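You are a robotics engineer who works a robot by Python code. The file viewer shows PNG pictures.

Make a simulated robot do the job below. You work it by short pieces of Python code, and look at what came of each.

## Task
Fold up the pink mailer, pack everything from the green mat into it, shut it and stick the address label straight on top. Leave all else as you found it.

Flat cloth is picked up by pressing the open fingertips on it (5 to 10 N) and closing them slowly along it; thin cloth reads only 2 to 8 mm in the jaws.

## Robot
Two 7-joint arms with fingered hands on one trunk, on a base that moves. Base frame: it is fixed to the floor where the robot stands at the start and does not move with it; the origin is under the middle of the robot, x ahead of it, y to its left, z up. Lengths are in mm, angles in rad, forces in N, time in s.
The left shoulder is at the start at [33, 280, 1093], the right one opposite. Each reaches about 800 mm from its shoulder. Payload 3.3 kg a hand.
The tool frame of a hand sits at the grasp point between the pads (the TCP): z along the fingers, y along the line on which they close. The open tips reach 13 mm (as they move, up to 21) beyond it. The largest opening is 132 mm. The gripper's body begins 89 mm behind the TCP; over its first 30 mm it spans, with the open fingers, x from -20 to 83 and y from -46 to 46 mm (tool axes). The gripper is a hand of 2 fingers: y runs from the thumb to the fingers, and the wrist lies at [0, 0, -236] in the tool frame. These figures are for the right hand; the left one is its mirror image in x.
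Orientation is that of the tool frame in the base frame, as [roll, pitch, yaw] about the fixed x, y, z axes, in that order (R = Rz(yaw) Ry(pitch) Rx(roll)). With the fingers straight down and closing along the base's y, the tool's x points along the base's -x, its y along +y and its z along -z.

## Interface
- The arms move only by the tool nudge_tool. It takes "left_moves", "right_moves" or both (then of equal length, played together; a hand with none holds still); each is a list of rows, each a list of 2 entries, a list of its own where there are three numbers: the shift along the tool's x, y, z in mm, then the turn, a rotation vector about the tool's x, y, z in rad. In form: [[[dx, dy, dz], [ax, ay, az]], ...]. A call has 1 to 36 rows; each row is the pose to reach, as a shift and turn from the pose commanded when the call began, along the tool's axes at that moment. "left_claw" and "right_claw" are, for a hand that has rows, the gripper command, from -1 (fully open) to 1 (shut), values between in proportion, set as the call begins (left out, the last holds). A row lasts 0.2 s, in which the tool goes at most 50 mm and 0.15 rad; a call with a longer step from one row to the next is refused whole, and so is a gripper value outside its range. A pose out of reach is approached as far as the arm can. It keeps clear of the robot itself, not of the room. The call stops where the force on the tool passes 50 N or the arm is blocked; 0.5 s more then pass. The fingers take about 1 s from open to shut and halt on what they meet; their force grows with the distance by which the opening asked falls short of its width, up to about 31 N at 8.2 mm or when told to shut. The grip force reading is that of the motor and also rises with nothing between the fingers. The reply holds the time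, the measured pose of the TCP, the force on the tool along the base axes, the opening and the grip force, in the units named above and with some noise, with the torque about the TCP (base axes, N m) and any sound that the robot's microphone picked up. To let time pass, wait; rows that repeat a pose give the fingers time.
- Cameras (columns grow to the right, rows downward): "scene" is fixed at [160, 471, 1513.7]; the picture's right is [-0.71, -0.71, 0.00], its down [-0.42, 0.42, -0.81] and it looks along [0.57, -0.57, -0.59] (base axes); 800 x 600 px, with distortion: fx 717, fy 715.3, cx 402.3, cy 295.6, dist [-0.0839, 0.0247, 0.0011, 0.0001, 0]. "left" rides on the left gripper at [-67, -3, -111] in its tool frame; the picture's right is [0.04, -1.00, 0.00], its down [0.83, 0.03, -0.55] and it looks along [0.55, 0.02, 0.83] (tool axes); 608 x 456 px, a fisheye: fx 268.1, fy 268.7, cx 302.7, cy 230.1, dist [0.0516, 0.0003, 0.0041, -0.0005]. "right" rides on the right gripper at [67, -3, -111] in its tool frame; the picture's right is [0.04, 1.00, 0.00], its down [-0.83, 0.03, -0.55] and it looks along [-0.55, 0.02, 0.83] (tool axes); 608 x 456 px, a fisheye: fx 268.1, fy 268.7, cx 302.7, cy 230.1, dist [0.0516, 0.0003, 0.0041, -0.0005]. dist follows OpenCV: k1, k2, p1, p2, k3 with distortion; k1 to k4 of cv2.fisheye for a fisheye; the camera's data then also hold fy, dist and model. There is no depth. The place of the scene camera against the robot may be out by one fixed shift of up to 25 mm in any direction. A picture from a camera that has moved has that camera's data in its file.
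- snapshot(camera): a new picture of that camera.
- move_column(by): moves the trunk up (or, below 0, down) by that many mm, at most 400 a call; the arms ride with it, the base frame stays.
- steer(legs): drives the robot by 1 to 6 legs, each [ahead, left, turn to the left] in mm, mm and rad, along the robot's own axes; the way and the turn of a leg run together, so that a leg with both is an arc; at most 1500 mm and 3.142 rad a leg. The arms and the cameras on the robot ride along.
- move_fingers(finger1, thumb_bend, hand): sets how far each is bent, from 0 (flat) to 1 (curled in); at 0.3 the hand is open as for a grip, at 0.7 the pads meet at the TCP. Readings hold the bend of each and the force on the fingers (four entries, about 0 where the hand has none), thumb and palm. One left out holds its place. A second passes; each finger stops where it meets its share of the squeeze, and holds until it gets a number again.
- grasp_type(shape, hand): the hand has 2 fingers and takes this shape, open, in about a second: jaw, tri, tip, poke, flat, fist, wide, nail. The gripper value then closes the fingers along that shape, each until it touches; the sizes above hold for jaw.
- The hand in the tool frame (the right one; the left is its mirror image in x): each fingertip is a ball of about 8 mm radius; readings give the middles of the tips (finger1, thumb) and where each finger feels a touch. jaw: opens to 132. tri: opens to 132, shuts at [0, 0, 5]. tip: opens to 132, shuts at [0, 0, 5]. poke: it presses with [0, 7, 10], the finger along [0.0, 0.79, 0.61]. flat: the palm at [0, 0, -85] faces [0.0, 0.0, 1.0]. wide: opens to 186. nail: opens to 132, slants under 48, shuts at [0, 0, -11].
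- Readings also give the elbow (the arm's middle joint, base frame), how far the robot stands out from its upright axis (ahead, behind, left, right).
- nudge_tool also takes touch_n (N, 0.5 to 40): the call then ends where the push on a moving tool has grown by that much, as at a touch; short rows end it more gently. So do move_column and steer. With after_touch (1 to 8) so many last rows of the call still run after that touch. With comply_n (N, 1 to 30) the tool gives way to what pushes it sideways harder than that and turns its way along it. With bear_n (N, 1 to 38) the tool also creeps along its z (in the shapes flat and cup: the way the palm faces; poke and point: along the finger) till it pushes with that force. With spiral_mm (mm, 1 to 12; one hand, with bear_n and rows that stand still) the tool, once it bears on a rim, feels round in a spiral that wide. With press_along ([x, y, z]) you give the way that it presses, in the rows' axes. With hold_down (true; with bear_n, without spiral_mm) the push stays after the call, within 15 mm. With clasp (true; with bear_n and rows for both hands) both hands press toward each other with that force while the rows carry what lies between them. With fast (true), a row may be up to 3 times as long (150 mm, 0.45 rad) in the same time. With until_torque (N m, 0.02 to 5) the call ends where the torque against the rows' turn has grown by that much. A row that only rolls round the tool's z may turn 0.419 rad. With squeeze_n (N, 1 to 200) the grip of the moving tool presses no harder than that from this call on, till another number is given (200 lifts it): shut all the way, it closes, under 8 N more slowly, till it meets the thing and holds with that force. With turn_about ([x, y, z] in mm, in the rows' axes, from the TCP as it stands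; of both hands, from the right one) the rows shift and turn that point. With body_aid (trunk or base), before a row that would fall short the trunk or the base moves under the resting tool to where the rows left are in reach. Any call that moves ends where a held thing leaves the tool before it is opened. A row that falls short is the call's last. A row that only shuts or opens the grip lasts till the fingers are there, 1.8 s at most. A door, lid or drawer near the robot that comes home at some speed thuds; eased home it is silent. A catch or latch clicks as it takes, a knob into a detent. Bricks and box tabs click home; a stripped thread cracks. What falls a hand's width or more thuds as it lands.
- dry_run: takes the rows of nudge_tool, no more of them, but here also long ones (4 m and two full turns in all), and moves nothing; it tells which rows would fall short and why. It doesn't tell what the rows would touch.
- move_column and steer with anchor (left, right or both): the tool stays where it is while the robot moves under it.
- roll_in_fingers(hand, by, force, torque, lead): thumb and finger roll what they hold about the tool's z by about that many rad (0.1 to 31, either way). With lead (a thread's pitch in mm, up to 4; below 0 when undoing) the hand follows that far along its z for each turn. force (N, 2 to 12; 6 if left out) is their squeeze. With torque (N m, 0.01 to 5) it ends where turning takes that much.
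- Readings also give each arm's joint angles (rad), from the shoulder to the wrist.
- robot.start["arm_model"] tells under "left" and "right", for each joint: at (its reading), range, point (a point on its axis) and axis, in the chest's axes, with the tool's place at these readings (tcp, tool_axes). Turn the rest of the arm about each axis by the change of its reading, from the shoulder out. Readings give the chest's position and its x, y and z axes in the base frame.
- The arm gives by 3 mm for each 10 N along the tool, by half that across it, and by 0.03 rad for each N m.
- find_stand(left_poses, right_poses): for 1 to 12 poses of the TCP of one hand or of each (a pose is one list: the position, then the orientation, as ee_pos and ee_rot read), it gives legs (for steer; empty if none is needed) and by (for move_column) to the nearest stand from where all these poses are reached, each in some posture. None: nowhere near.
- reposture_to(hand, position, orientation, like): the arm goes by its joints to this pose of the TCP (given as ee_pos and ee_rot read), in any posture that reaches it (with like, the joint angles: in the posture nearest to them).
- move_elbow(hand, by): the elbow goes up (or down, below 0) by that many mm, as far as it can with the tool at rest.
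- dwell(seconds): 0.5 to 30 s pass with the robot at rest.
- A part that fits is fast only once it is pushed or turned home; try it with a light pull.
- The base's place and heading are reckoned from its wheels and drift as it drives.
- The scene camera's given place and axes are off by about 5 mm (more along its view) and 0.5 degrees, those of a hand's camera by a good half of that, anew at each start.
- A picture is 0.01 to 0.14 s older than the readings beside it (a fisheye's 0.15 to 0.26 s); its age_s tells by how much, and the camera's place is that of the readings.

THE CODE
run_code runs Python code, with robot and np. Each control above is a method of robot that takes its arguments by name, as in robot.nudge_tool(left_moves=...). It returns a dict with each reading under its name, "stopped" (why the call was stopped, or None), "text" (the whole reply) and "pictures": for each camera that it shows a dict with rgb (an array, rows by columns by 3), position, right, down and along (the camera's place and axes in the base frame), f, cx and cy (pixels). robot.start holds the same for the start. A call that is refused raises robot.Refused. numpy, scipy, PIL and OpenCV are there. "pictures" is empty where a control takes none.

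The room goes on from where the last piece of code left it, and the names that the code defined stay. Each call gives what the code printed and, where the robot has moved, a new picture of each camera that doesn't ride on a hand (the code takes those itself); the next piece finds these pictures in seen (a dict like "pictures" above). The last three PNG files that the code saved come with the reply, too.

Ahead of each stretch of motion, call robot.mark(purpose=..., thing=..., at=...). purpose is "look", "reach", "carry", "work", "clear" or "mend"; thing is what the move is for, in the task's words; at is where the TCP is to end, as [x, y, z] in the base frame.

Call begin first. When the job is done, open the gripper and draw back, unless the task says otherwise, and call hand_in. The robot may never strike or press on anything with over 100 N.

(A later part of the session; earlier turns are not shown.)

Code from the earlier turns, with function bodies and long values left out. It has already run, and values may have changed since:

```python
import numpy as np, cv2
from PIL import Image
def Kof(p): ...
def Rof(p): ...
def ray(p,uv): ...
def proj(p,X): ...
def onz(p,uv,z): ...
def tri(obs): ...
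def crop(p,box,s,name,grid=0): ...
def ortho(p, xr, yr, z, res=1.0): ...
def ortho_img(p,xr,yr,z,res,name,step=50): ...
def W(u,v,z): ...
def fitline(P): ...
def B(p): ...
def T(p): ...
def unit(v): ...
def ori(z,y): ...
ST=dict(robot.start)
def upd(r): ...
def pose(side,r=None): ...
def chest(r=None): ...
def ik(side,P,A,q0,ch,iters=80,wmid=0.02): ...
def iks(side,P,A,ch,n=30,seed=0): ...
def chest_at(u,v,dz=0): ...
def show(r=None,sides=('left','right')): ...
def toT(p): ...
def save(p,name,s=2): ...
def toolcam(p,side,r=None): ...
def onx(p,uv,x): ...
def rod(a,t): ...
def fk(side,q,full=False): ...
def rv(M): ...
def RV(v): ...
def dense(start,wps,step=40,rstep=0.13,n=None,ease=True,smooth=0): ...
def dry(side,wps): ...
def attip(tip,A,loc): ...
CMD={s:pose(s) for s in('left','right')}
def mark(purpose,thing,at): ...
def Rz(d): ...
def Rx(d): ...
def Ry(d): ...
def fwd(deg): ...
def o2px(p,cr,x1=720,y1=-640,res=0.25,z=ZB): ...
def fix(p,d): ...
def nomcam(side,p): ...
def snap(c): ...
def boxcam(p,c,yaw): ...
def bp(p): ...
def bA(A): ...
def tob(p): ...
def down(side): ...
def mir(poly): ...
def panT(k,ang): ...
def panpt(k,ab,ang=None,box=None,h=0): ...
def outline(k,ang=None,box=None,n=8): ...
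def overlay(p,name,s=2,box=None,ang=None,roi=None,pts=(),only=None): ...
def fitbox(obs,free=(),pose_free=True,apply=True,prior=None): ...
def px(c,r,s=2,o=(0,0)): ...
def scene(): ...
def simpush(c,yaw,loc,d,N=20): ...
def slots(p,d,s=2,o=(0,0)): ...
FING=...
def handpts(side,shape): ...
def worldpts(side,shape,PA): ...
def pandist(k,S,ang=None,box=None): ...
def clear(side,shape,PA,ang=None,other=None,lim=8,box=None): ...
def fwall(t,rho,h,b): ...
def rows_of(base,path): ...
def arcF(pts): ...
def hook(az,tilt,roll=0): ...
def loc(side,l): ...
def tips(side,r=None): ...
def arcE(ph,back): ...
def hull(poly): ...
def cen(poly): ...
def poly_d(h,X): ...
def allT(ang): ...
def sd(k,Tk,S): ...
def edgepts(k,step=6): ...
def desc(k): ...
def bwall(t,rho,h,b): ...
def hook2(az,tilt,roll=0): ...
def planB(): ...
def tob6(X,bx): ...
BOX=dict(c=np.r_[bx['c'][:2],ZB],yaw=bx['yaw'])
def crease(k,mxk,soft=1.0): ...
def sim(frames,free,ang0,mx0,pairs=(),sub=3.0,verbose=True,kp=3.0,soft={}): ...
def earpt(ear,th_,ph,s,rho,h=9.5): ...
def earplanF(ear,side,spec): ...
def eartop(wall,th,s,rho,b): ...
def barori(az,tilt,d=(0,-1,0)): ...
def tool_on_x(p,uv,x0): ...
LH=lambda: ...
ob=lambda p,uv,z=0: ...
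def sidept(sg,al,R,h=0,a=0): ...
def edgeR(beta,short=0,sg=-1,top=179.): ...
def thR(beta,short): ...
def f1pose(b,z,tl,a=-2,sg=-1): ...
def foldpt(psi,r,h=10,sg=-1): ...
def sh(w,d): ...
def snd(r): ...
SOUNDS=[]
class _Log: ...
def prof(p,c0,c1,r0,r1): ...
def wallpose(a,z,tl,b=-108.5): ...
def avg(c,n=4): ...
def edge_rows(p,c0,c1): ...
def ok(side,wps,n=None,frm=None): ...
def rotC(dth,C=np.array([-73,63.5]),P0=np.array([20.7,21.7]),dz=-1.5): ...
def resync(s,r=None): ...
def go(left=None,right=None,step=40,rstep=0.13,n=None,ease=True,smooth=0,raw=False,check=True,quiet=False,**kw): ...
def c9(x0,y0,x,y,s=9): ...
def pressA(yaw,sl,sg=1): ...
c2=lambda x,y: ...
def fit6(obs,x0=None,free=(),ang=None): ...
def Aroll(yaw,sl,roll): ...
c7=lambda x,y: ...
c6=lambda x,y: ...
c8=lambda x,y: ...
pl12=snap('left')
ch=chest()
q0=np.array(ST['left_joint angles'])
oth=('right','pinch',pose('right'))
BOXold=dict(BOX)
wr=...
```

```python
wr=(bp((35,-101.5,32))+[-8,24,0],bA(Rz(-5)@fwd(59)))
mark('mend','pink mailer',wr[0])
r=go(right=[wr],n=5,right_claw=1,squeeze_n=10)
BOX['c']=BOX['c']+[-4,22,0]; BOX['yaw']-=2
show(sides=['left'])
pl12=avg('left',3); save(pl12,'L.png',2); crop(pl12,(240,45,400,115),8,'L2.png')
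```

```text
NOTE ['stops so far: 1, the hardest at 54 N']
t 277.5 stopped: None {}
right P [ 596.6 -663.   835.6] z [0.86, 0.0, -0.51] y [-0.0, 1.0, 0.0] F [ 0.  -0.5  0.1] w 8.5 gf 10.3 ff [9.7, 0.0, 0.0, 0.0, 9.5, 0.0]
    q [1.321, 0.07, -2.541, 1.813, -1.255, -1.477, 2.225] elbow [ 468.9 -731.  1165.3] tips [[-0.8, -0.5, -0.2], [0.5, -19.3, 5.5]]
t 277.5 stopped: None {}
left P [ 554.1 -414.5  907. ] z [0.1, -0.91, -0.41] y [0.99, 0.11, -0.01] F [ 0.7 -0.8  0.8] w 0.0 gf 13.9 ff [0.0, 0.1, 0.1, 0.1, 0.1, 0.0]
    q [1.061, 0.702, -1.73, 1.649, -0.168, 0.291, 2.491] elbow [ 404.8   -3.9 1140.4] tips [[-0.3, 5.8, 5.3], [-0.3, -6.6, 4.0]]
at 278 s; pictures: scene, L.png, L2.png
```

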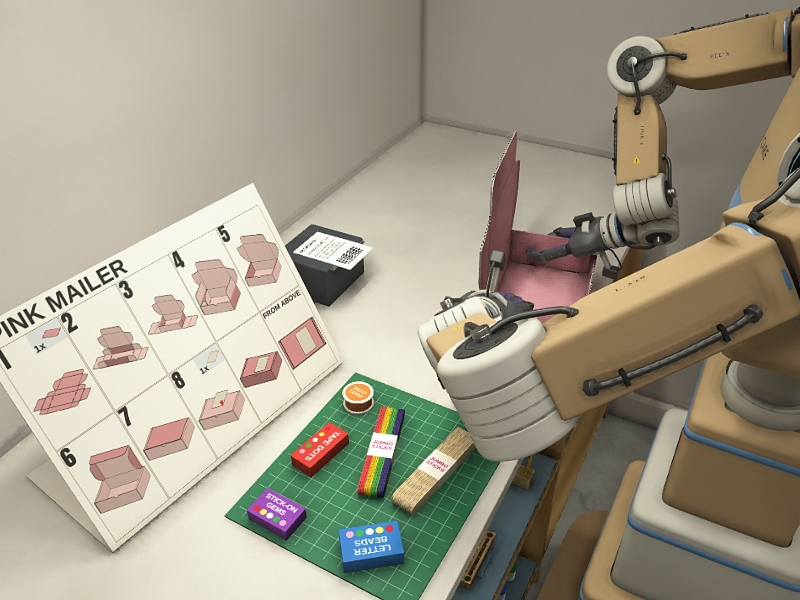

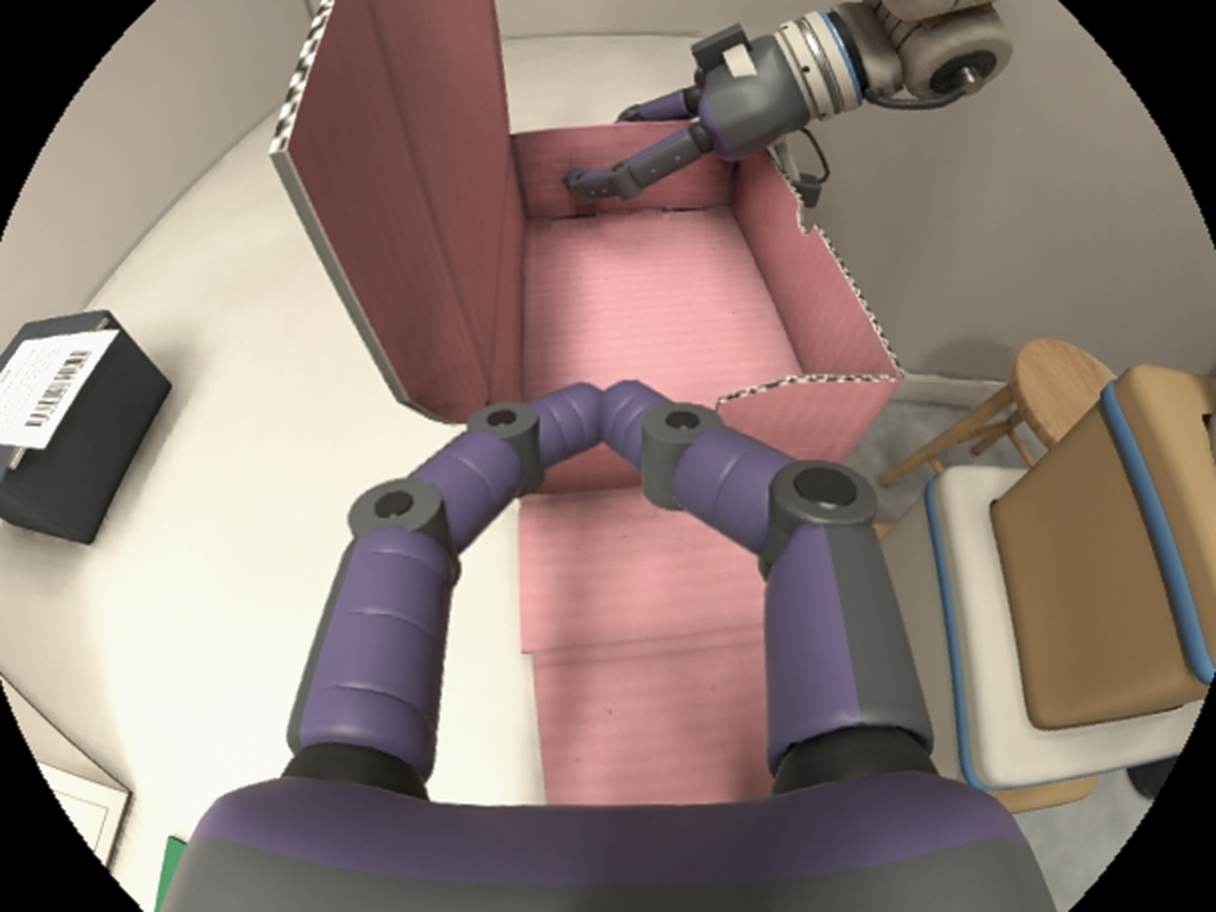

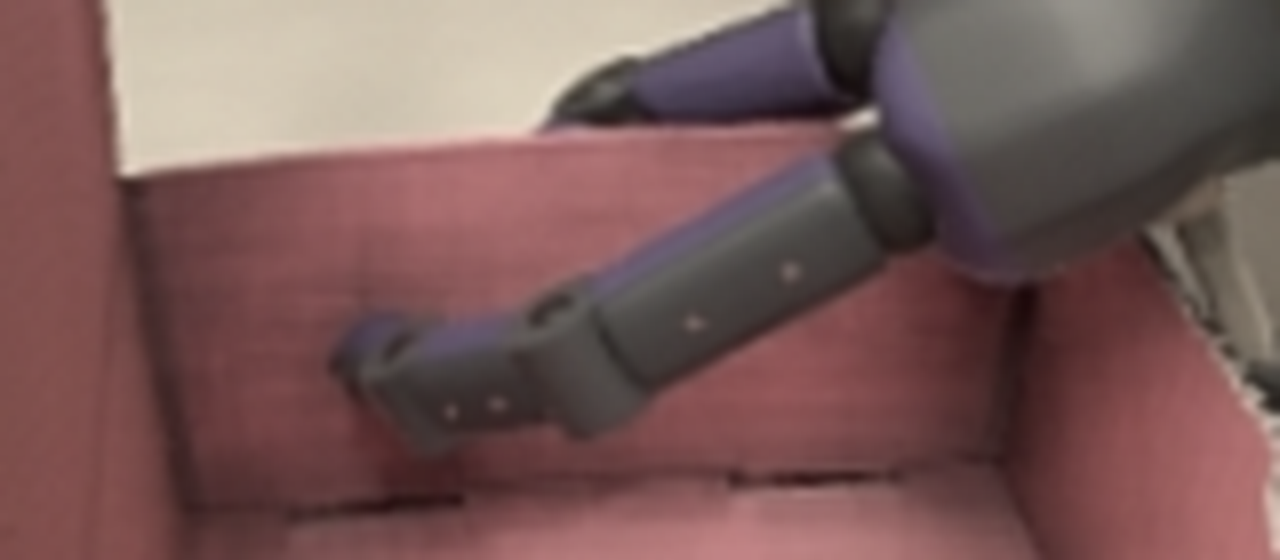

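```python
c8=lambda x,y:c9(240,45,x,y,8)
obs=[(pl12,'base',(54,-103.3),c8(285,524)),(pl12,'base',(24,-103.3),c8(463,506)),(pl12,'base',(-24,-103.3),c8(728,488)),(pl12,'base',(-54,-103.3),c8(902,481)),
(pl12,'inR',(71,-184),c8(135,183)),(pl12,'front',(-138,109),c2(903,375)),
(pl12,'outL',(75,178),c2(521,653)),(pl12,'base',(73.5,111.5),c2(520,499)),(pl12,'feL',(-120,178),c2(720,401))]
cB,RB,anB=fit6(obs,free=('front','feL'))
fitbox(obs,free=('front','feL'))
for s in ('left','right'):
    P,A=pose(s); print(s,tob(P),np.round(Rz(BOX['yaw']).T@A,2).tolist(),[tob(P+A@np.array(t)) for t in ST[s+'_fingertips']])
overlay(pl12,'L.png',2,only=['front','back','beL','feL','base','lid','dustL','inR','outL','inL'])
ch=chest(); q0=np.array(ST['left_joint angles'])
oth=('right','pinch',pose('right'))
for a in (22,26):
 for yaw in (5,8):
  for sl,ro in ((32,-10),(38,0),(38,-12),(44,-8),(50,0)):
    A=bA(pressA(yaw,sl)@Rz(ro)); PA=attip(bp((a,-105,76)),A,(0,0,5))
    q,err,pts=ik('left',PA[0],PA[1],q0,ch)
    c=clear('left','shut',PA,other=oth,lim=6); c={k:v for k,v in c.items() if not k.endswith(('topR','inR','outR'))}
    print(a,yaw,sl,ro,np.round(q,2).tolist(),round(err,1),c)
```

```text
c [ 545.7 -569.4  804.4] rpy [ 0.1  0.3 10.5] {'front': np.float64(84.9), 'feL': np.float64(91.6)} res [ 0.1 -0.1 -0.4  0.1  0.8  0.1  0.1  0.2 -0.1 -0.7 -1.  -0.4 -0.3 -0.1  0.1  1.   0.7 -0.2]
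fit [ 546.  -570.5  802.8] 10.54 {'front': np.float64(84.2), 'feL': np.float64(91.6)} res [ 0.1  0.1 -0.6  0.5  0.5  0.6 -0.3  0.7  0.2 -0.2 -1.7  0.5  0.  -1.   0.3  0.8  1.1 -0.3]
left [ 36.5 151.9 104.2] [[0.03, 1.0, -0.07], [0.41, -0.08, -0.91], [-0.91, -0.01, -0.41]] [array([ 41.9, 146.5, 102.3]), array([ 29.6, 148.6, 102.9])]
right [  32.9 -100.2   32.8] [[-0.5, 0.18, 0.84], [0.09, 0.98, -0.15], [-0.86, 0.0, -0.51]] [array([  33. , -100.7,   33.6]), array([  33.8, -120. ,   29.5])]
22 5 32 -10 [1.02, -0.17, -1.65, 0.95, -0.27, -0.07, 2.82] 0.0 {'th~f1': 14.4, 'th~palm': 6.2, 'f1-lid': 4.8}
22 5 38 0 [1.11, -0.23, -1.7, 0.92, -0.38, -0.1, 2.76] 0.0 {'th~f1': 12.0, 'th~palm': 4.3, 'f1-lid': 3.5}
22 5 38 -12 [1.09, -0.23, -1.65, 0.92, -0.4, -0.11, 2.92] 0.0 {'th~palm': 7.9, 'f1-lid': 4.9}
22 5 44 -8 [1.16, -0.31, -1.67, 0.83, -0.52, -0.1, 2.94] 0.0 {'th~palm': 7.6, 'f1-lid': 4.0}
22 5 50 0 [1.16, -0.38, -1.55, 0.72, -0.69, -0.16, 2.71] 6.2 {'th~palm': 7.3, 'f1-lid': 2.9}
22 8 32 -10 [1.0, -0.16, -1.64, 1.0, -0.24, -0.16, 2.83] 0.0 {'th~f1': 14.8, 'th~palm': 5.9}
22 8 38 0 [1.09, -0.22, -1.68, 0.97, -0.36, -0.18, 2.78] 0.0 {'th~f1': 12.4, 'th~palm': 3.8, 'f1-lid': 5.7}
22 8 38 -12 [1.07, -0.22, -1.64, 0.96, -0.38, -0.19, 2.94] 0.0 {'th~palm': 6.3}
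22 8 44 -8 [1.14, -0.29, -1.65, 0.88, -0.52, -0.18, 2.96] 0.0 {'th~palm': 6.3}
22 8 50 0 [1.12, -0.38, -1.47, 0.73, -0.7, -0.26, 2.69] 3.6 {'th~palm': 6.1, 'f1-lid': 4.7}
26 5 32 -10 [1.02, -0.18, -1.65, 0.93, -0.27, -0.06, 2.82] 0.0 {'th~f1': 16.4, 'th~palm': 9.5, 'f1-lid': 0.8}
26 5 38 0 [1.11, -0.23, -1.7, 0.9, -0.38, -0.08, 2.76] 0.0 {'th~f1': 14.0, 'th~palm': 7.6, 'f1-lid': -0.5}
26 5 38 -12 [1.09, -0.23, -1.65, 0.9, -0.4, -0.09, 2.92] 0.0 {'th~palm': 11.9, 'f1-lid': 0.9}
26 5 44 -8 [1.16, -0.31, -1.68, 0.81, -0.52, -0.08, 2.93] 0.0 {'th~palm': 11.6, 'f1-lid': 0.0}
26 5 50 0 [1.17, -0.38, -1.56, 0.71, -0.69, -0.13, 2.72] 7.8 {'th~palm': 11.3, 'f1-lid': -1.1}
26 8 32 -10 [1.0, -0.17, -1.64, 0.98, -0.25, -0.14, 2.83] 0.0 {'th~f1': 16.7, 'th~palm': 9.0, 'f1-lid': 3.3}
26 8 38 0 [1.09, -0.22, -1.68, 0.95, -0.36, -0.16, 2.78] 0.0 {'th~f1': 14.3, 'th~palm': 7.0, 'f1-lid': 1.7}
26 8 38 -12 [1.07, -0.22, -1.64, 0.94, -0.39, -0.18, 2.94] 0.0 {'th~palm': 10.2, 'f1-lid': 3.4}
26 8 44 -8 [1.15, -0.3, -1.66, 0.86, -0.52, -0.16, 2.96] 0.0 {'th~palm': 10.3, 'f1-lid': 2.2}
26 8 50 0 [1.13, -0.38, -1.48, 0.72, -0.7, -0.24, 2.69] 5.0 {'th~palm': 10.0, 'f1-lid': 0.7}
at 278 s; pictures: L.png
```

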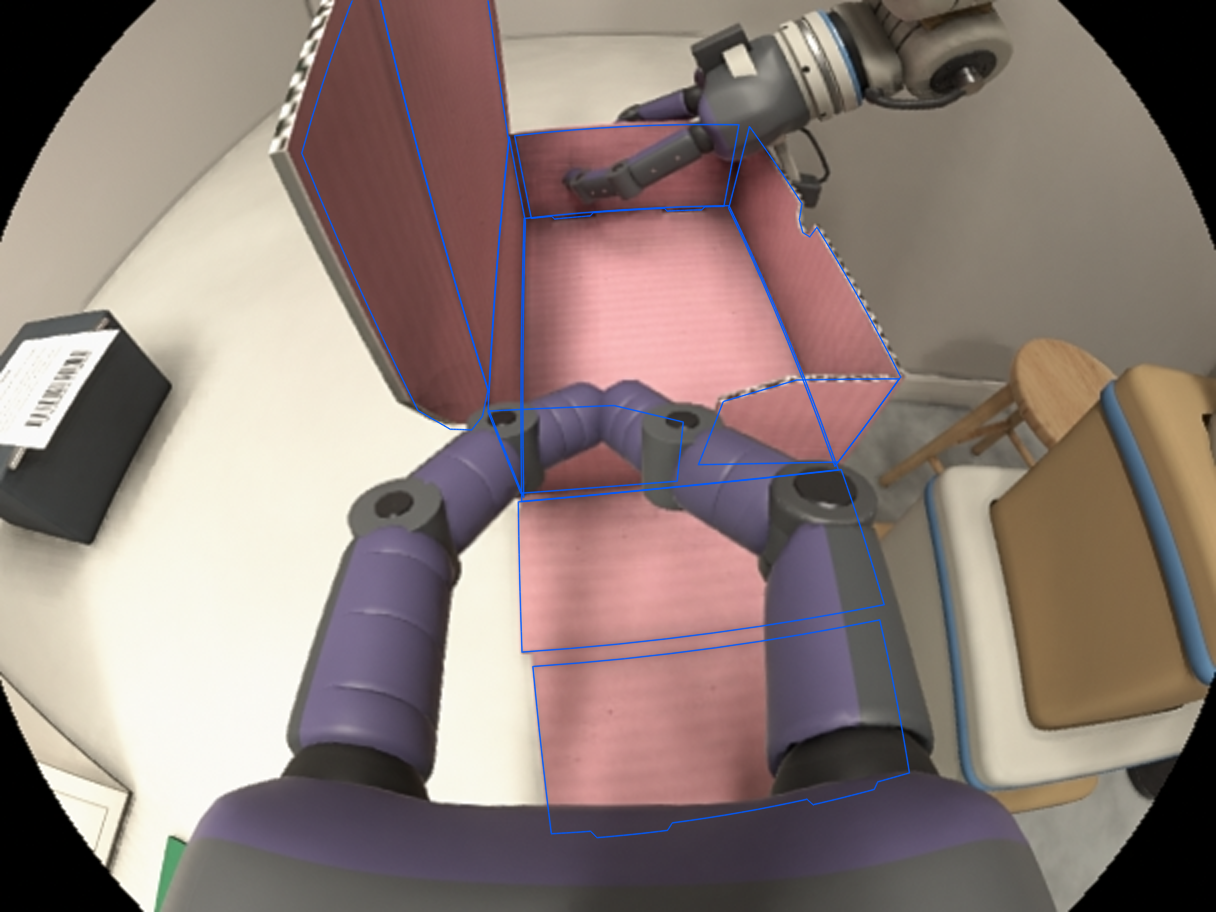

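```python
AP=bA(pressA(7,38)@Rz(-7))
def pp(a,b,z,A=None): return attip(bp((a,b,z)),AP if A is None else A,(0,0,5))
wps=[pp(0,135,108,bA(pressA(6,28))),pp(4,10,110,bA(pressA(7,33)@Rz(-3))),pp(20,-80,100),pp(23,-100,90)]
path=dense(CMD['left'],wps,40,0.13,11,True,1)
for PA in path:
    print(tob(PA[0]),clear('left','shut',PA,other=oth,lim=8))
print(ok('left',wps,n=11))
```

```text
[ 25.  150.  106.1] {}
[ 10.8 139.7 108.6] {}
[  2.2 119.9 110.4] {}
[  1.   92.5 111.2] {}
[  2.   62.8 111.8] {}
[  3.3  33.2 112. ] {}
[  6.    3.7 111. ] {}
[ 10.5 -25.5 108.5] {}
[ 15.6 -54.4 104.7] {'th~palm': 18.4}
[ 19.8 -79.1  99.4] {'th~palm': 8.5, 'f1-lid': 7.3}
[ 22.5 -96.1  93.1] {'th~palm': 5.8, 'f1-lid': 4.6}
OK
at 278 s; pictures: scene
```

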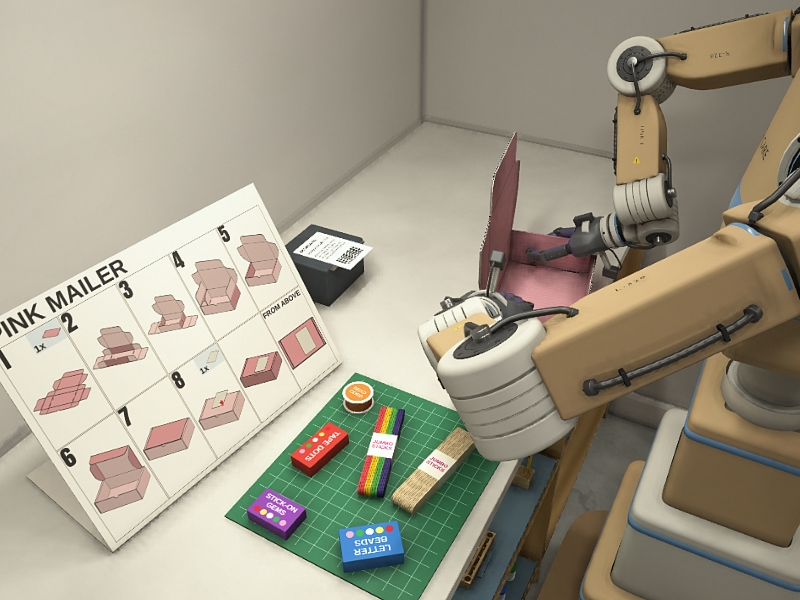

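```python
wps=[pp(0,135,108,bA(pressA(6,28))),pp(4,10,110,bA(pressA(7,33)@Rz(-3))),pp(21,-84,96)]
mark('reach','pink mailer right side wall top',wps[-1][0])
r=go(left=wps,n=11,smooth=1)
show(sides=['right'])
pl13=avg('left',4); overlay(pl13,'L.png',2,only=['front','back','base','lid','inR','topR'],pts=[bp((24,-105,68))]); save(pl13,'L2.png',2)
```

```text
NOTE ['stops so far: 1, the hardest at 54 N']
t 280.8 stopped: None {}
left P [ 577.5 -650.3  899.2] z [0.23, -0.75, -0.62] y [0.93, 0.37, -0.1] F [ 0.3 -0.1  0.8] w 0.0 gf 13.7 ff [0.0, 0.0, 0.1, 0.1, 0.0, 0.0]
    q [0.951, -0.119, -1.361, 1.141, -0.55, -0.347, 2.656] elbow [ 428.8 -230.2 1098.9] tips [[-0.3, 5.8, 5.3], [-0.3, -6.6, 4.0]]
t 280.8 stopped: None {}
right P [ 597.3 -663.8  835.1] z [0.86, 0.0, -0.51] y [-0.0, 1.0, 0.0] F [0.4 0.1 0.6] w 8.5 gf 10.2 ff [9.4, 0.0, 0.0, 0.1, 9.7, 0.1]
    q [1.318, 0.066, -2.546, 1.808, -1.251, -1.477, 2.225] elbow [ 465.6 -734.3 1166.6] tips [[-0.8, -0.5, -0.2], [0.5, -19.3, 5.5]]
at 281 s; pictures: scene, L.png, L2.png
```

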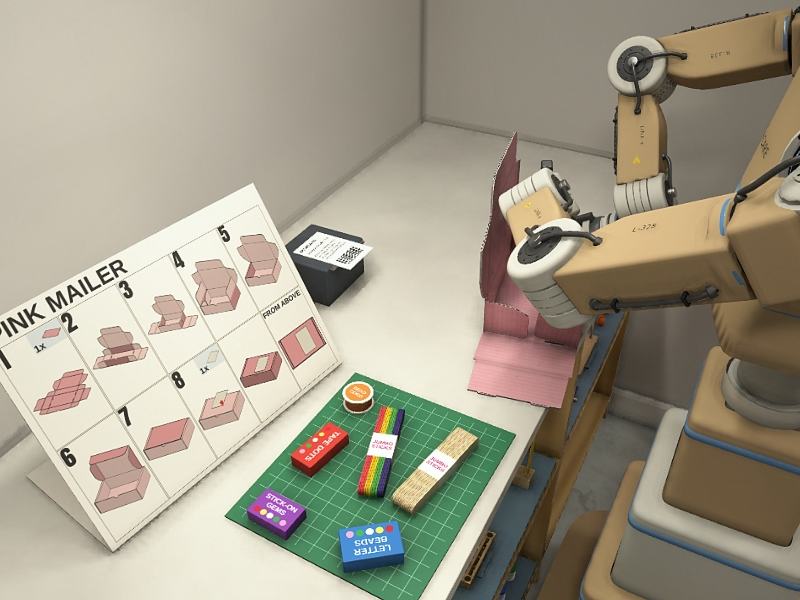

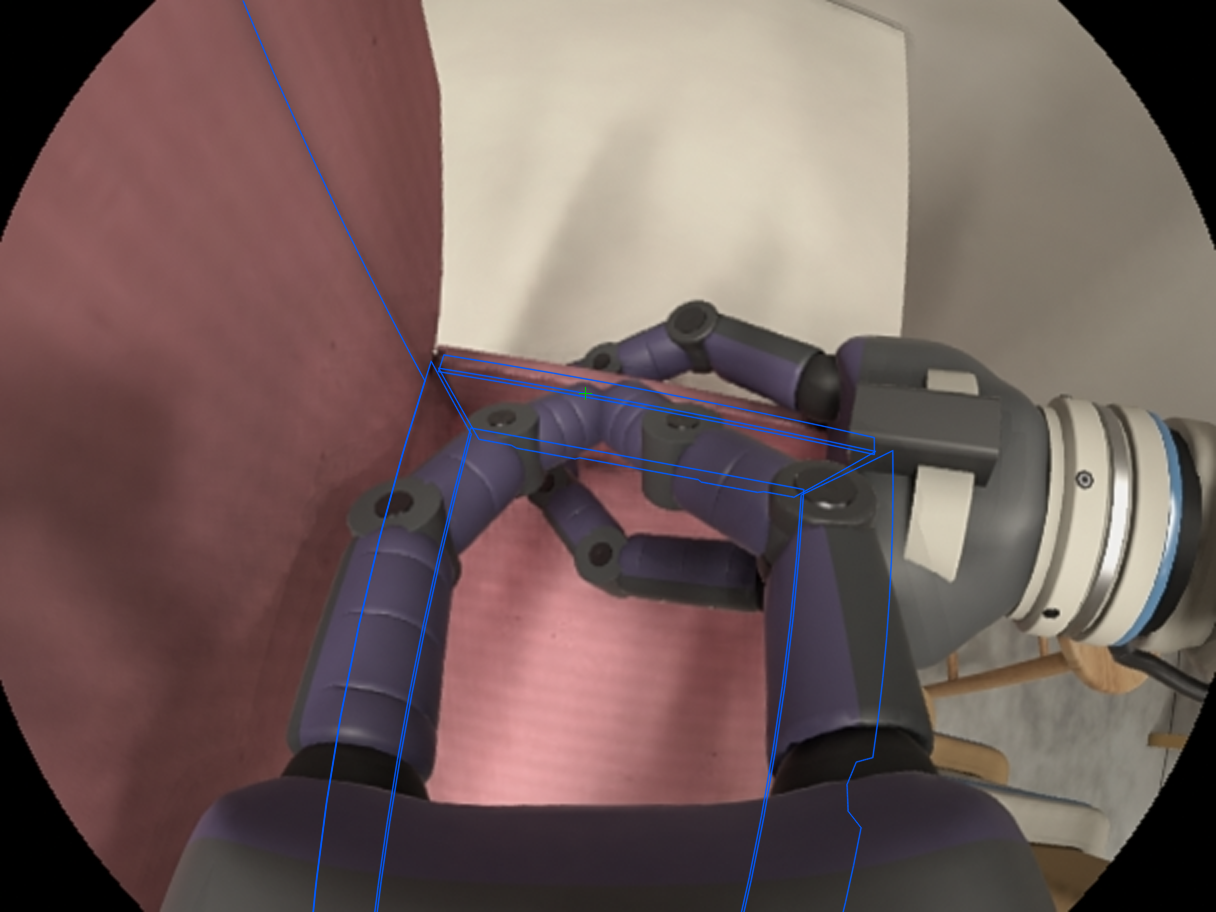

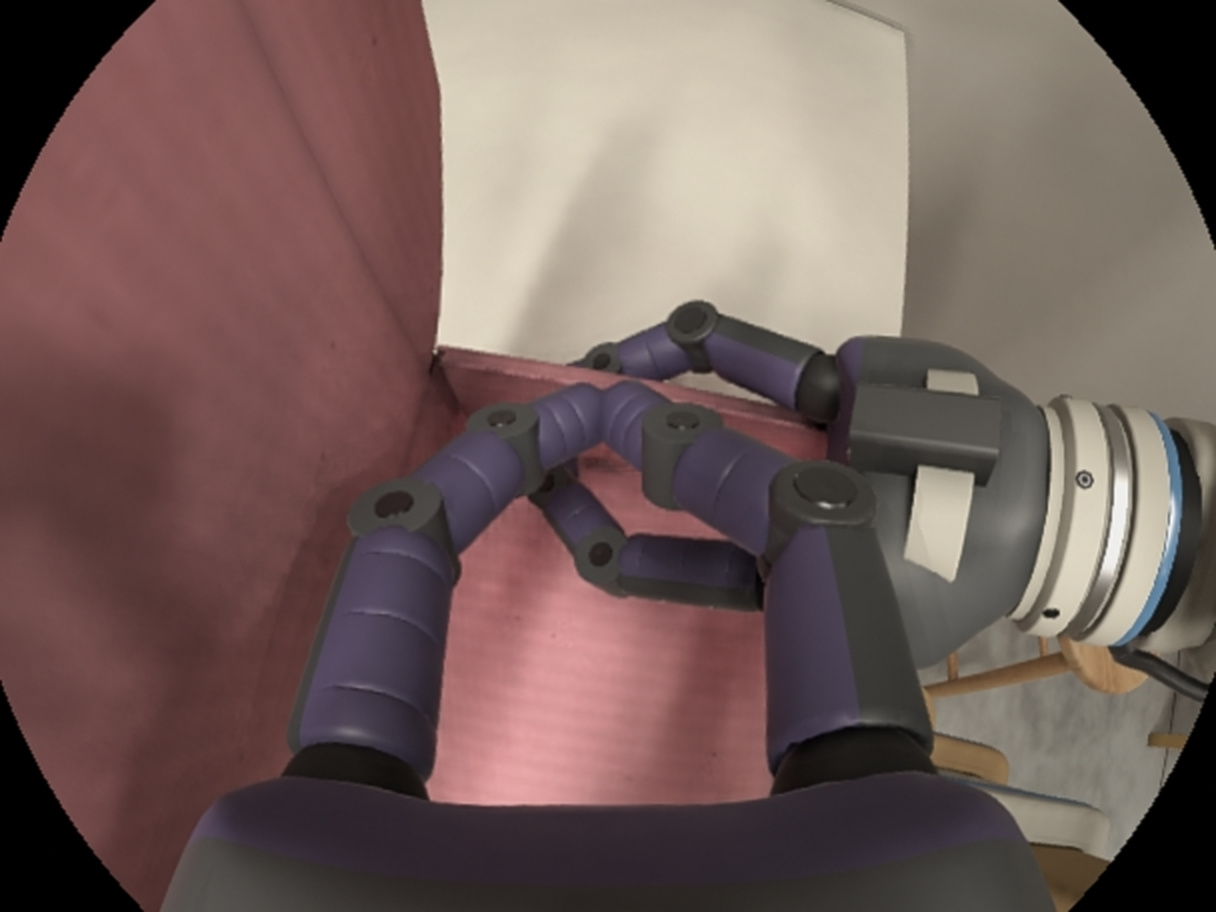

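```python
pl13=avg('left',8)
crop(pl13,(205,160,305,230),12,'L.png'); crop(pl13,(330,175,430,245),12,'L2.png')
P,A=pose('left'); print(tob(pl13['position']),[tob(P+A@np.array(t)) for t in ST['left_fingertips']])
for t in ST['left_fingertips']: print(proj(pl13,P+A@np.array(t)))
```

```text
[ 16.2 -38.3 212.9] [array([ 22.6, -87.4,  92.8]), array([ 10.4, -88.8,  94.8])]
[[290.2 207.8]]
[[316.  208.3]]
at 281 s; pictures: L.png, L2.png
```

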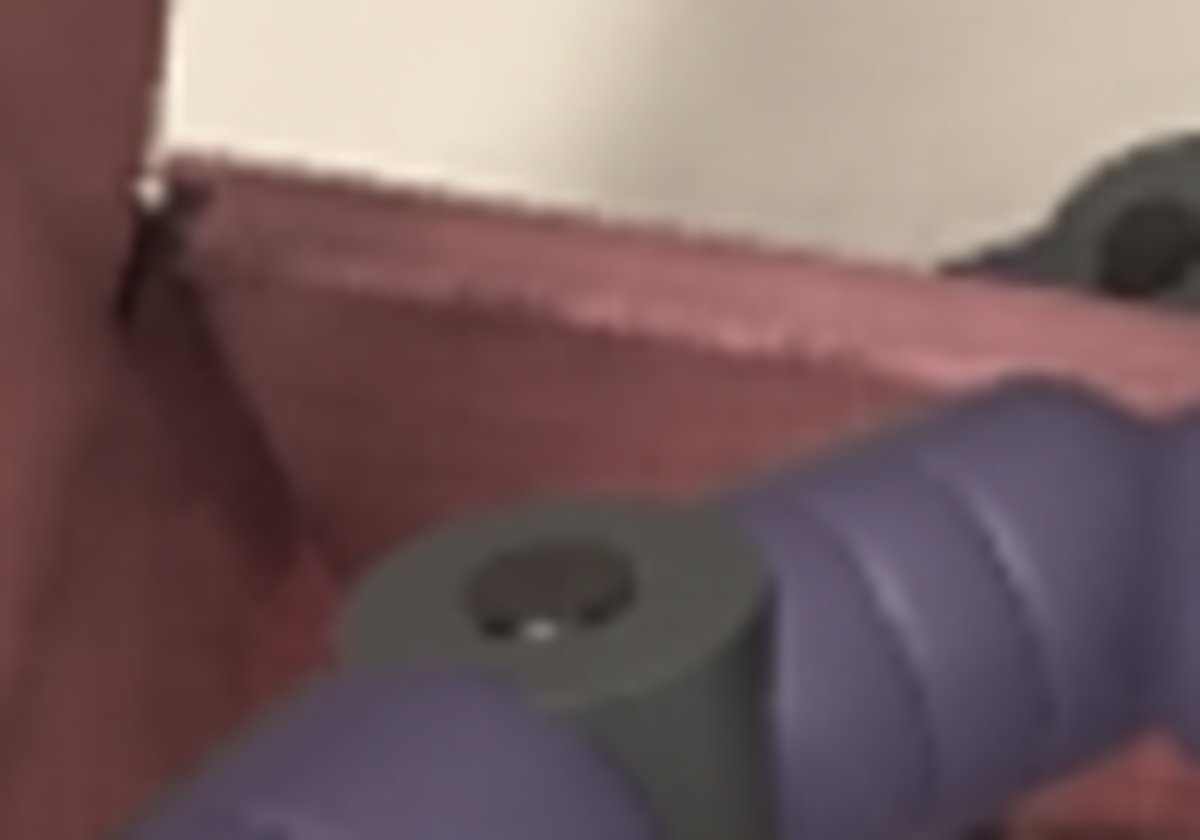

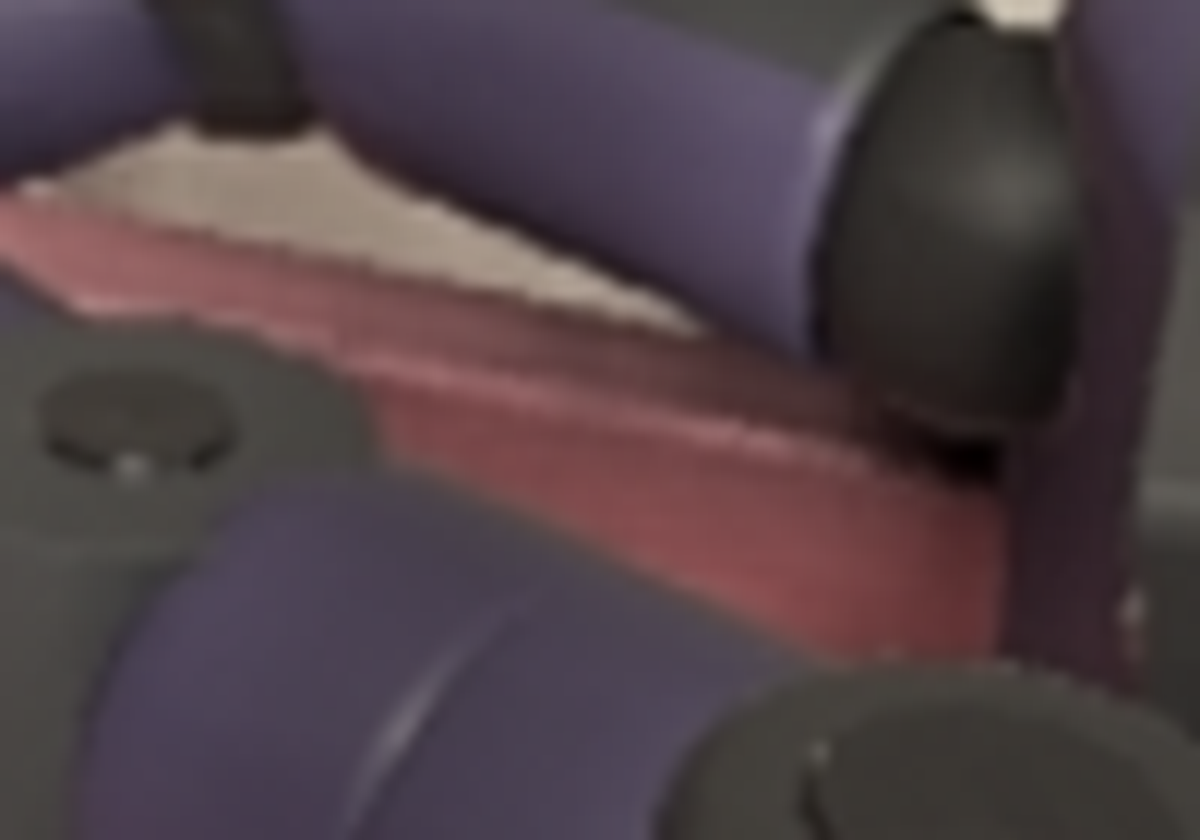

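```python
ca=lambda x,y:c9(205,160,x,y,12); cb=lambda x,y:c9(330,175,x,y,12)
for nm,pts,z in (('inner',[ca(190,265),ca(600,332),ca(900,385),cb(400,385),cb(800,462)],69),('outer',[ca(180,155),ca(600,215),ca(900,270),cb(300,245),cb(700,335)],66.5)):
    print(nm,[np.round(ob(pl13,q,z),1).tolist() for q in pts])
print('floor', ob(pl13,ca(300,540),0), ob(pl13,c2(590,452),0))
```

```text
inner [[69.0, -106.1, 69.0], [47.4, -106.2, 69.0], [32.1, -106.1, 69.0], [-18.6, -106.6, 69.0], [-40.1, -106.9, 69.0]]
outer [[72.4, -113.5, 66.5], [49.5, -113.9, 66.5], [33.7, -113.7, 66.5], [-13.2, -114.5, 66.5], [-35.1, -114.1, 66.5]]
floor [  80.  -118.5    0. ] [  20.9 -110.1    0. ]
at 281 s; pictures: none, as the robot has not moved
```

```python
FT=np.array([-0.3,5.8,5.3])
w=attip(bp((28,-106,80)),AP,FT)
mark('work','pink mailer right side wall top',w[0])
r=go(left=[attip(bp((27,-102,88)),AP,FT),w],right=[CMD['right']],n=4,right_claw=1,left_claw=1,squeeze_n=7,quiet=True)
dn=(AP.T@np.array([0,0,-1.])).tolist()
r=go(left=[w,w],n=8,bear_n=28,press_along=dn)
show(sides=['right'])
P,A=pose('left'); print([tob(P+A@np.array(t)) for t in ST['left_fingertips']],ST['left_touch'])
pl14=avg('left',6); save(pl14,'L.png',2)
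```

```text
NOTE ['stops so far: 1, the hardest at 54 N']
NOTE ['stops so far: 1, the hardest at 54 N']
t 284.6 stopped: None {}
left P [ 590.1 -668.3  879.7] z [0.25, -0.76, -0.6] y [0.92, 0.37, -0.09] F [ 2.8  3.4 28.6] w 0.0 gf 6.7 ff [38.4, 0.0, 0.0, 0.0, 0.0, 0.1]
    q [0.951, -0.216, -1.422, 0.916, -0.443, -0.22, 2.602] elbow [ 426.3 -264.3 1104.2] tips [[-0.1, 3.3, 4.0], [0.0, -7.6, 5.2]]
t 284.6 stopped: None {}
right P [ 596.1 -662.8  836.9] z [0.86, 0.0, -0.51] y [0.0, 1.0, 0.0] F [ 2.4 -4.5 -2. ] w 7.6 gf 6.0 ff [4.7, 0.0, 0.0, 0.0, 8.4, 0.1]
    q [1.319, 0.063, -2.548, 1.806, -1.248, -1.471, 2.225] elbow [ 467.5 -733.6 1165.5] tips [[0.9, 0.7, 0.3], [0.5, -19.3, 5.5]]
[array([  29.1, -106.8,   74.3]), array([  18.6, -109.9,   74.5])] [[3.4, 2.0, 9.5], None]
at 285 s; pictures: scene, L.png
```

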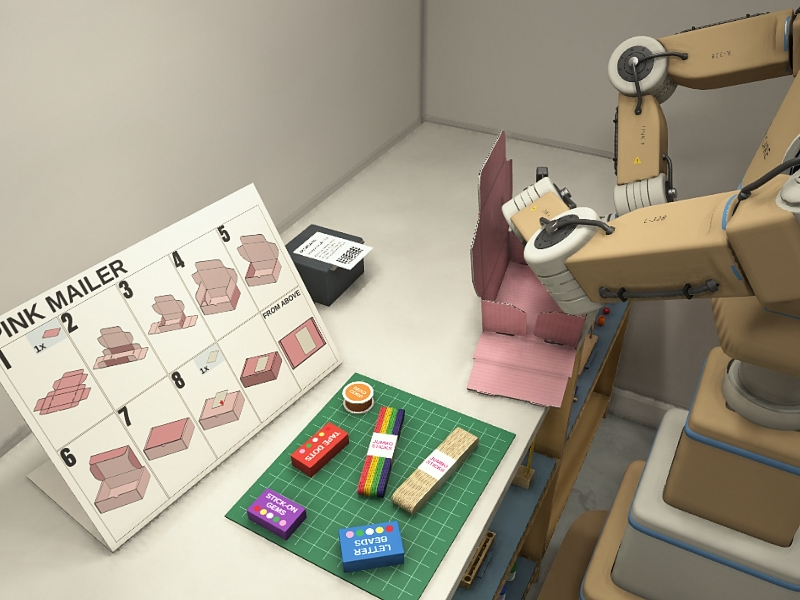

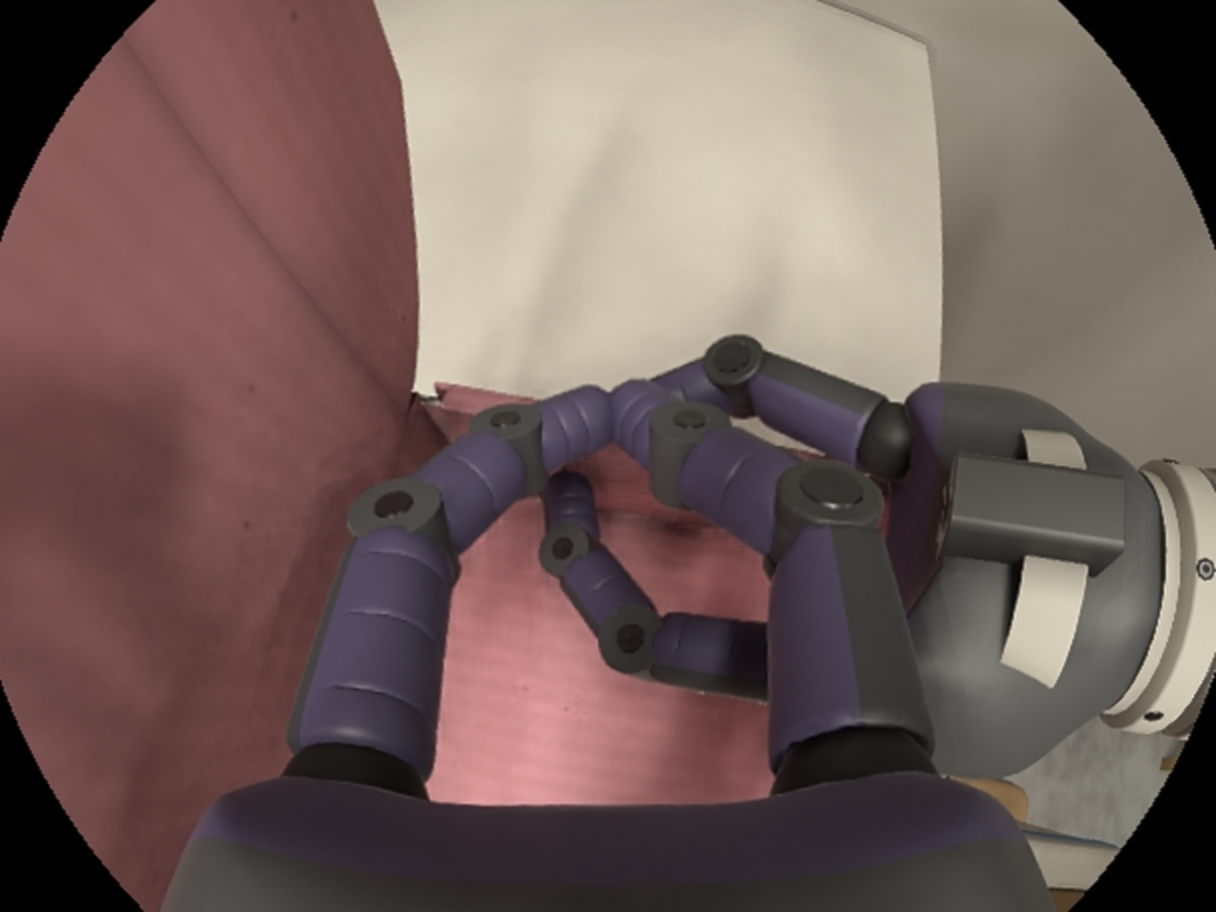

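```python
pl14=avg('left',16)
def enh(p,box,s,name,lo=20,hi=170):
    im=p['rgb'][box[1]:box[3],box[0]:box[2]].astype(float); im=np.clip((im-lo)/(hi-lo),0,1)**0.8*255
    Image.fromarray(im.astype(np.uint8)).resize((int(im.shape[1]*s),int(im.shape[0]*s)),Image.BICUBIC).save(name)
enh(pl14,(290,230,390,290),12,'L.png',10,150); enh(pl14,(195,180,275,235),14,'L2.png',10,220)
overlay(pl14,'L3.png',6,only=['inR','topR','outR','base'],roi=(190,170,450,300),pts=[bp((-24,-103.3,0)),bp((-24,-107.7,0)),bp((-54,-103.3,0)),bp((24,-103.3,0))])
print(tob(pl14['position']))
```

```text
[ 22.9 -55.6 192.9]
at 285 s; pictures: L.png, L2.png, L3.png
```

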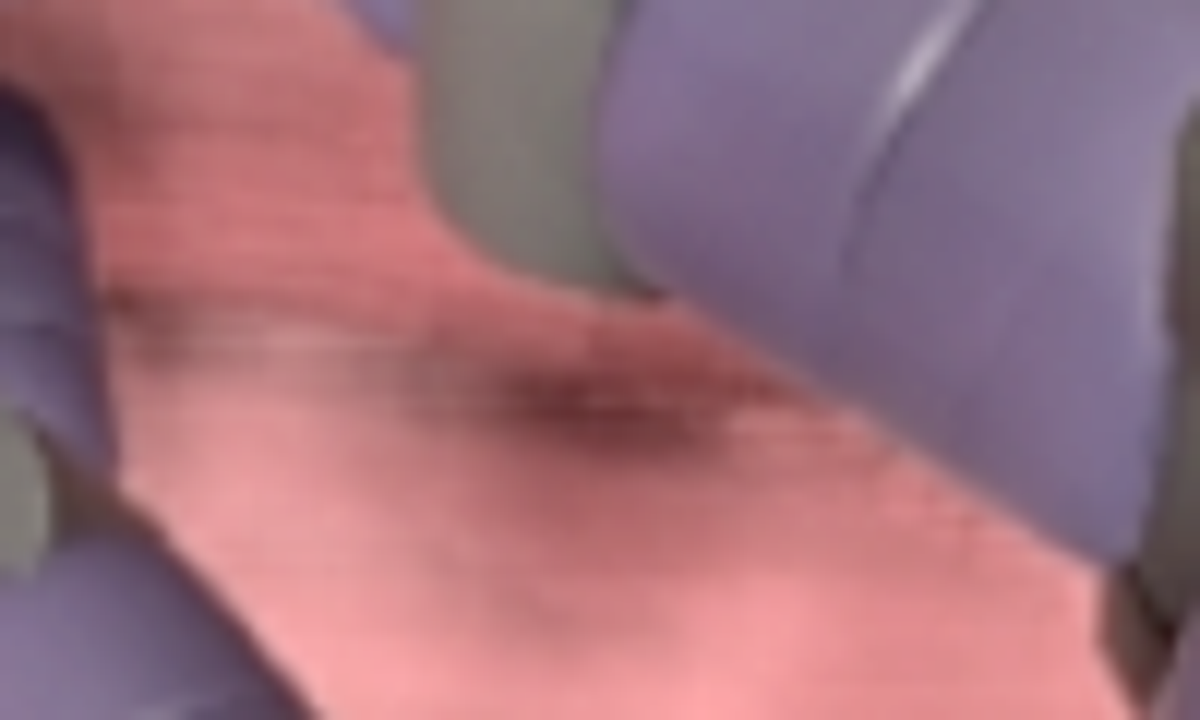

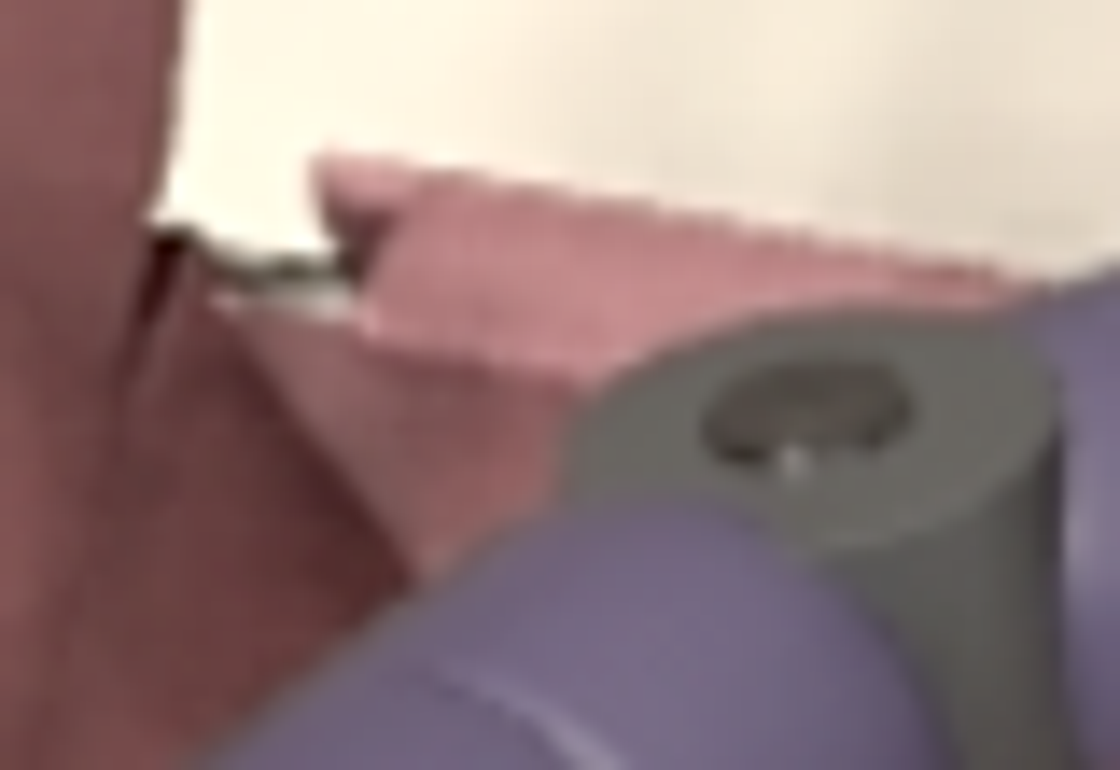

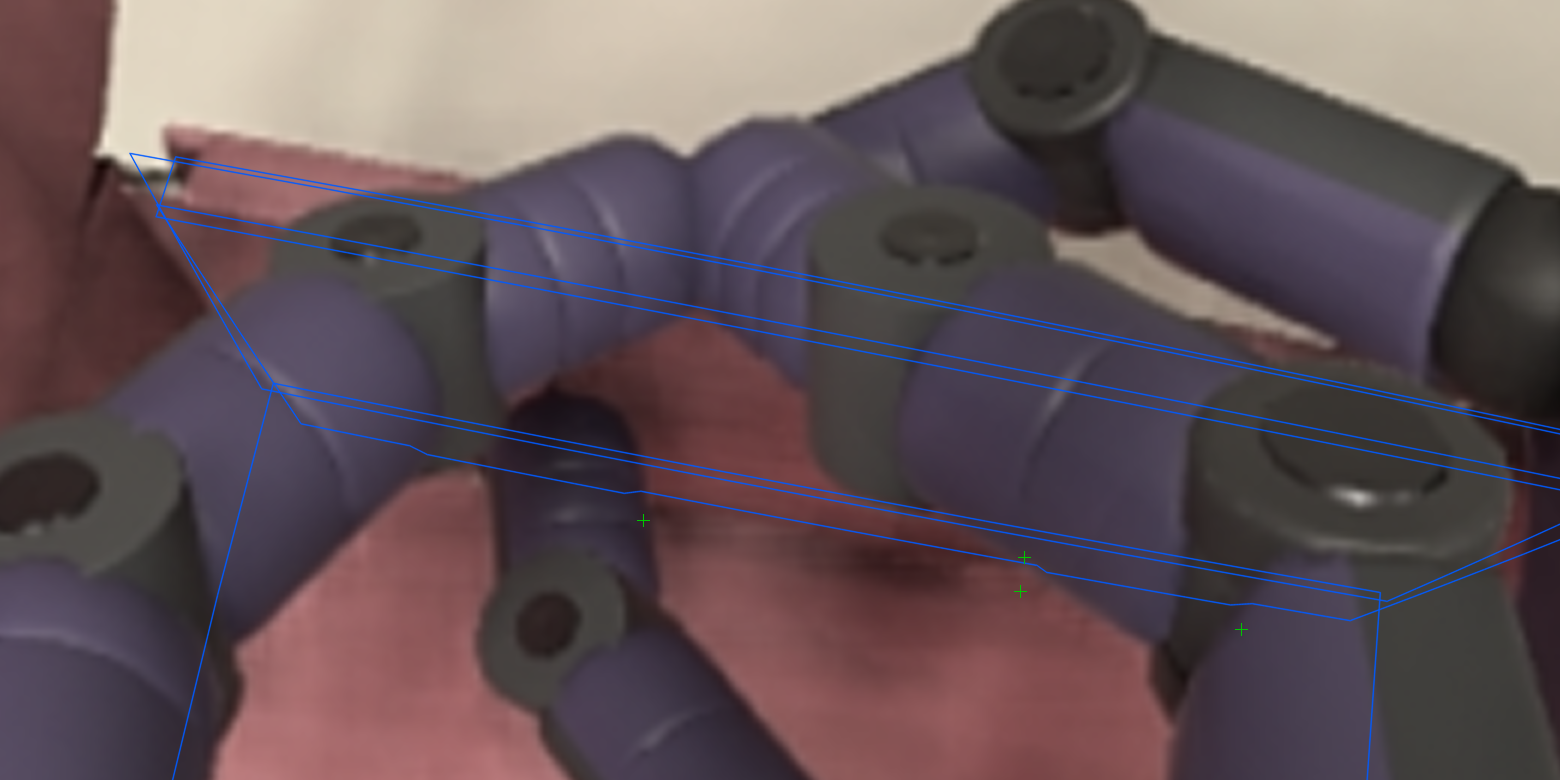

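```python
print(ST['text']); print(list(ST.keys())); print(SOUNDS)
pr14=avg('right',2); save(pr14,'R.png',2)
ps=scene(); crop(ps,(440,110,640,420),3.5,'S.png')
```

```text
time: 284.6
left_ee_pos: [761.3, -463.9, 879.7]
left_ee_rot: [-2.987, 0.922, 2.379]
left_ft_force: [1.7, 4.1, 28.6]
left_mean force: [1.18, 3.38, 19.59]
left_torque: [-0.02, -0.2, 0.08]
left_grip_width: 0.0
left_grip_force: 6.7
left_shape: wide
left_bend: [0.72, 0.7]
left_finger forces: [38.4, 0.0, 0.0, 0.0, 0.0, 0.1]
left_fingertips: [[-0.1, 3.3, 4.0], [0.0, -7.6, 5.2]]
left_touch: [[3.4, 2.0, 9.5], -]
left_joint angles: [0.951, -0.216, -1.422, 0.916, -0.443, -0.22, 2.602]
left_elbow: [485.4, -126.4, 1104.2]
right_ee_pos: [765.4, -456.9, 836.9]
right_ee_rot: [3.139, 1.031, -2.844]
right_ft_force: [3.6, -3.6, -2.0]
right_mean force: [2.23, -1.84, -0.98]
right_torque: [-0.03, -0.02, 0.05]
right_grip_width: 7.6
right_grip_force: 6.0
right_shape: jaw
right_bend: [0.74, 0.65]
right_finger forces: [4.7, 0.0, 0.0, 0.0, 8.4, 0.1]
right_fingertips: [[0.9, 0.7, 0.3], [0.5, -19.3, 5.5]]
right_touch: [[-0.4, -4.9, 2.5], [0.6, -14.0, 5.3]]
right_joint angles: [1.319, 0.063, -2.548, 1.806, -1.248, -1.471, 2.225]
right_elbow: [663.5, -562.6, 1165.5]
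left joints allow a turn about the tool's z of: [1.396, 0.0]
trunk travel left (down, up): [-546.0, 215.0]
robot x, y, heading: [299.0, -376.5, 0.294]
stands out: [460.0, 301.0, 342.0, 346.0]
chest position: [302.2, -375.2, 1263.8]
chest axes: [[0.9578, 0.2871, -0.0136], [-0.2871, 0.9579, -0.0001], [0.013, 0.004, 0.9999]]
stops so far: 1, the hardest at 54 N
['stopped', 'text', 'time', 'left_ee_pos', 'left_ee_rot', 'left_ft_force', 'left_torque', 'left_grip_width', 'left_grip_force', 'left_shape', 'left_bend', 'left_finger forces', 'left_fingertips', 'left_joint angles', 'left_elbow', 'right_ee_pos', 'right_ee_rot', 'right_ft_force', 'right_torque', 'right_grip_width', 'right_grip_force', 'right_shape', 'right_bend', 'right_finger forces', 'right_fingertips', 'right_joint angles', 'right_elbow', 'trunk travel left (down, up)', 'robot x, y, heading', 'stands out', 'chest position', 'chest axes', 'pictures', 'arm_model', "right joints allow a turn about the tool's z of", 'right_touch', 'stopped in row 5 (right hand)', 'left_mean force', 'right_mean force', 'right_still pressing with', "left joints allow a turn about the tool's z of", 'left_touch', 'stopped in row 6 (right hand)', 'right hand out of reach, approached as far as the arm can', 'stops so far', 'stopped in row 11 (left hand)']
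[]
at 285 s; pictures: R.png, S.png
```

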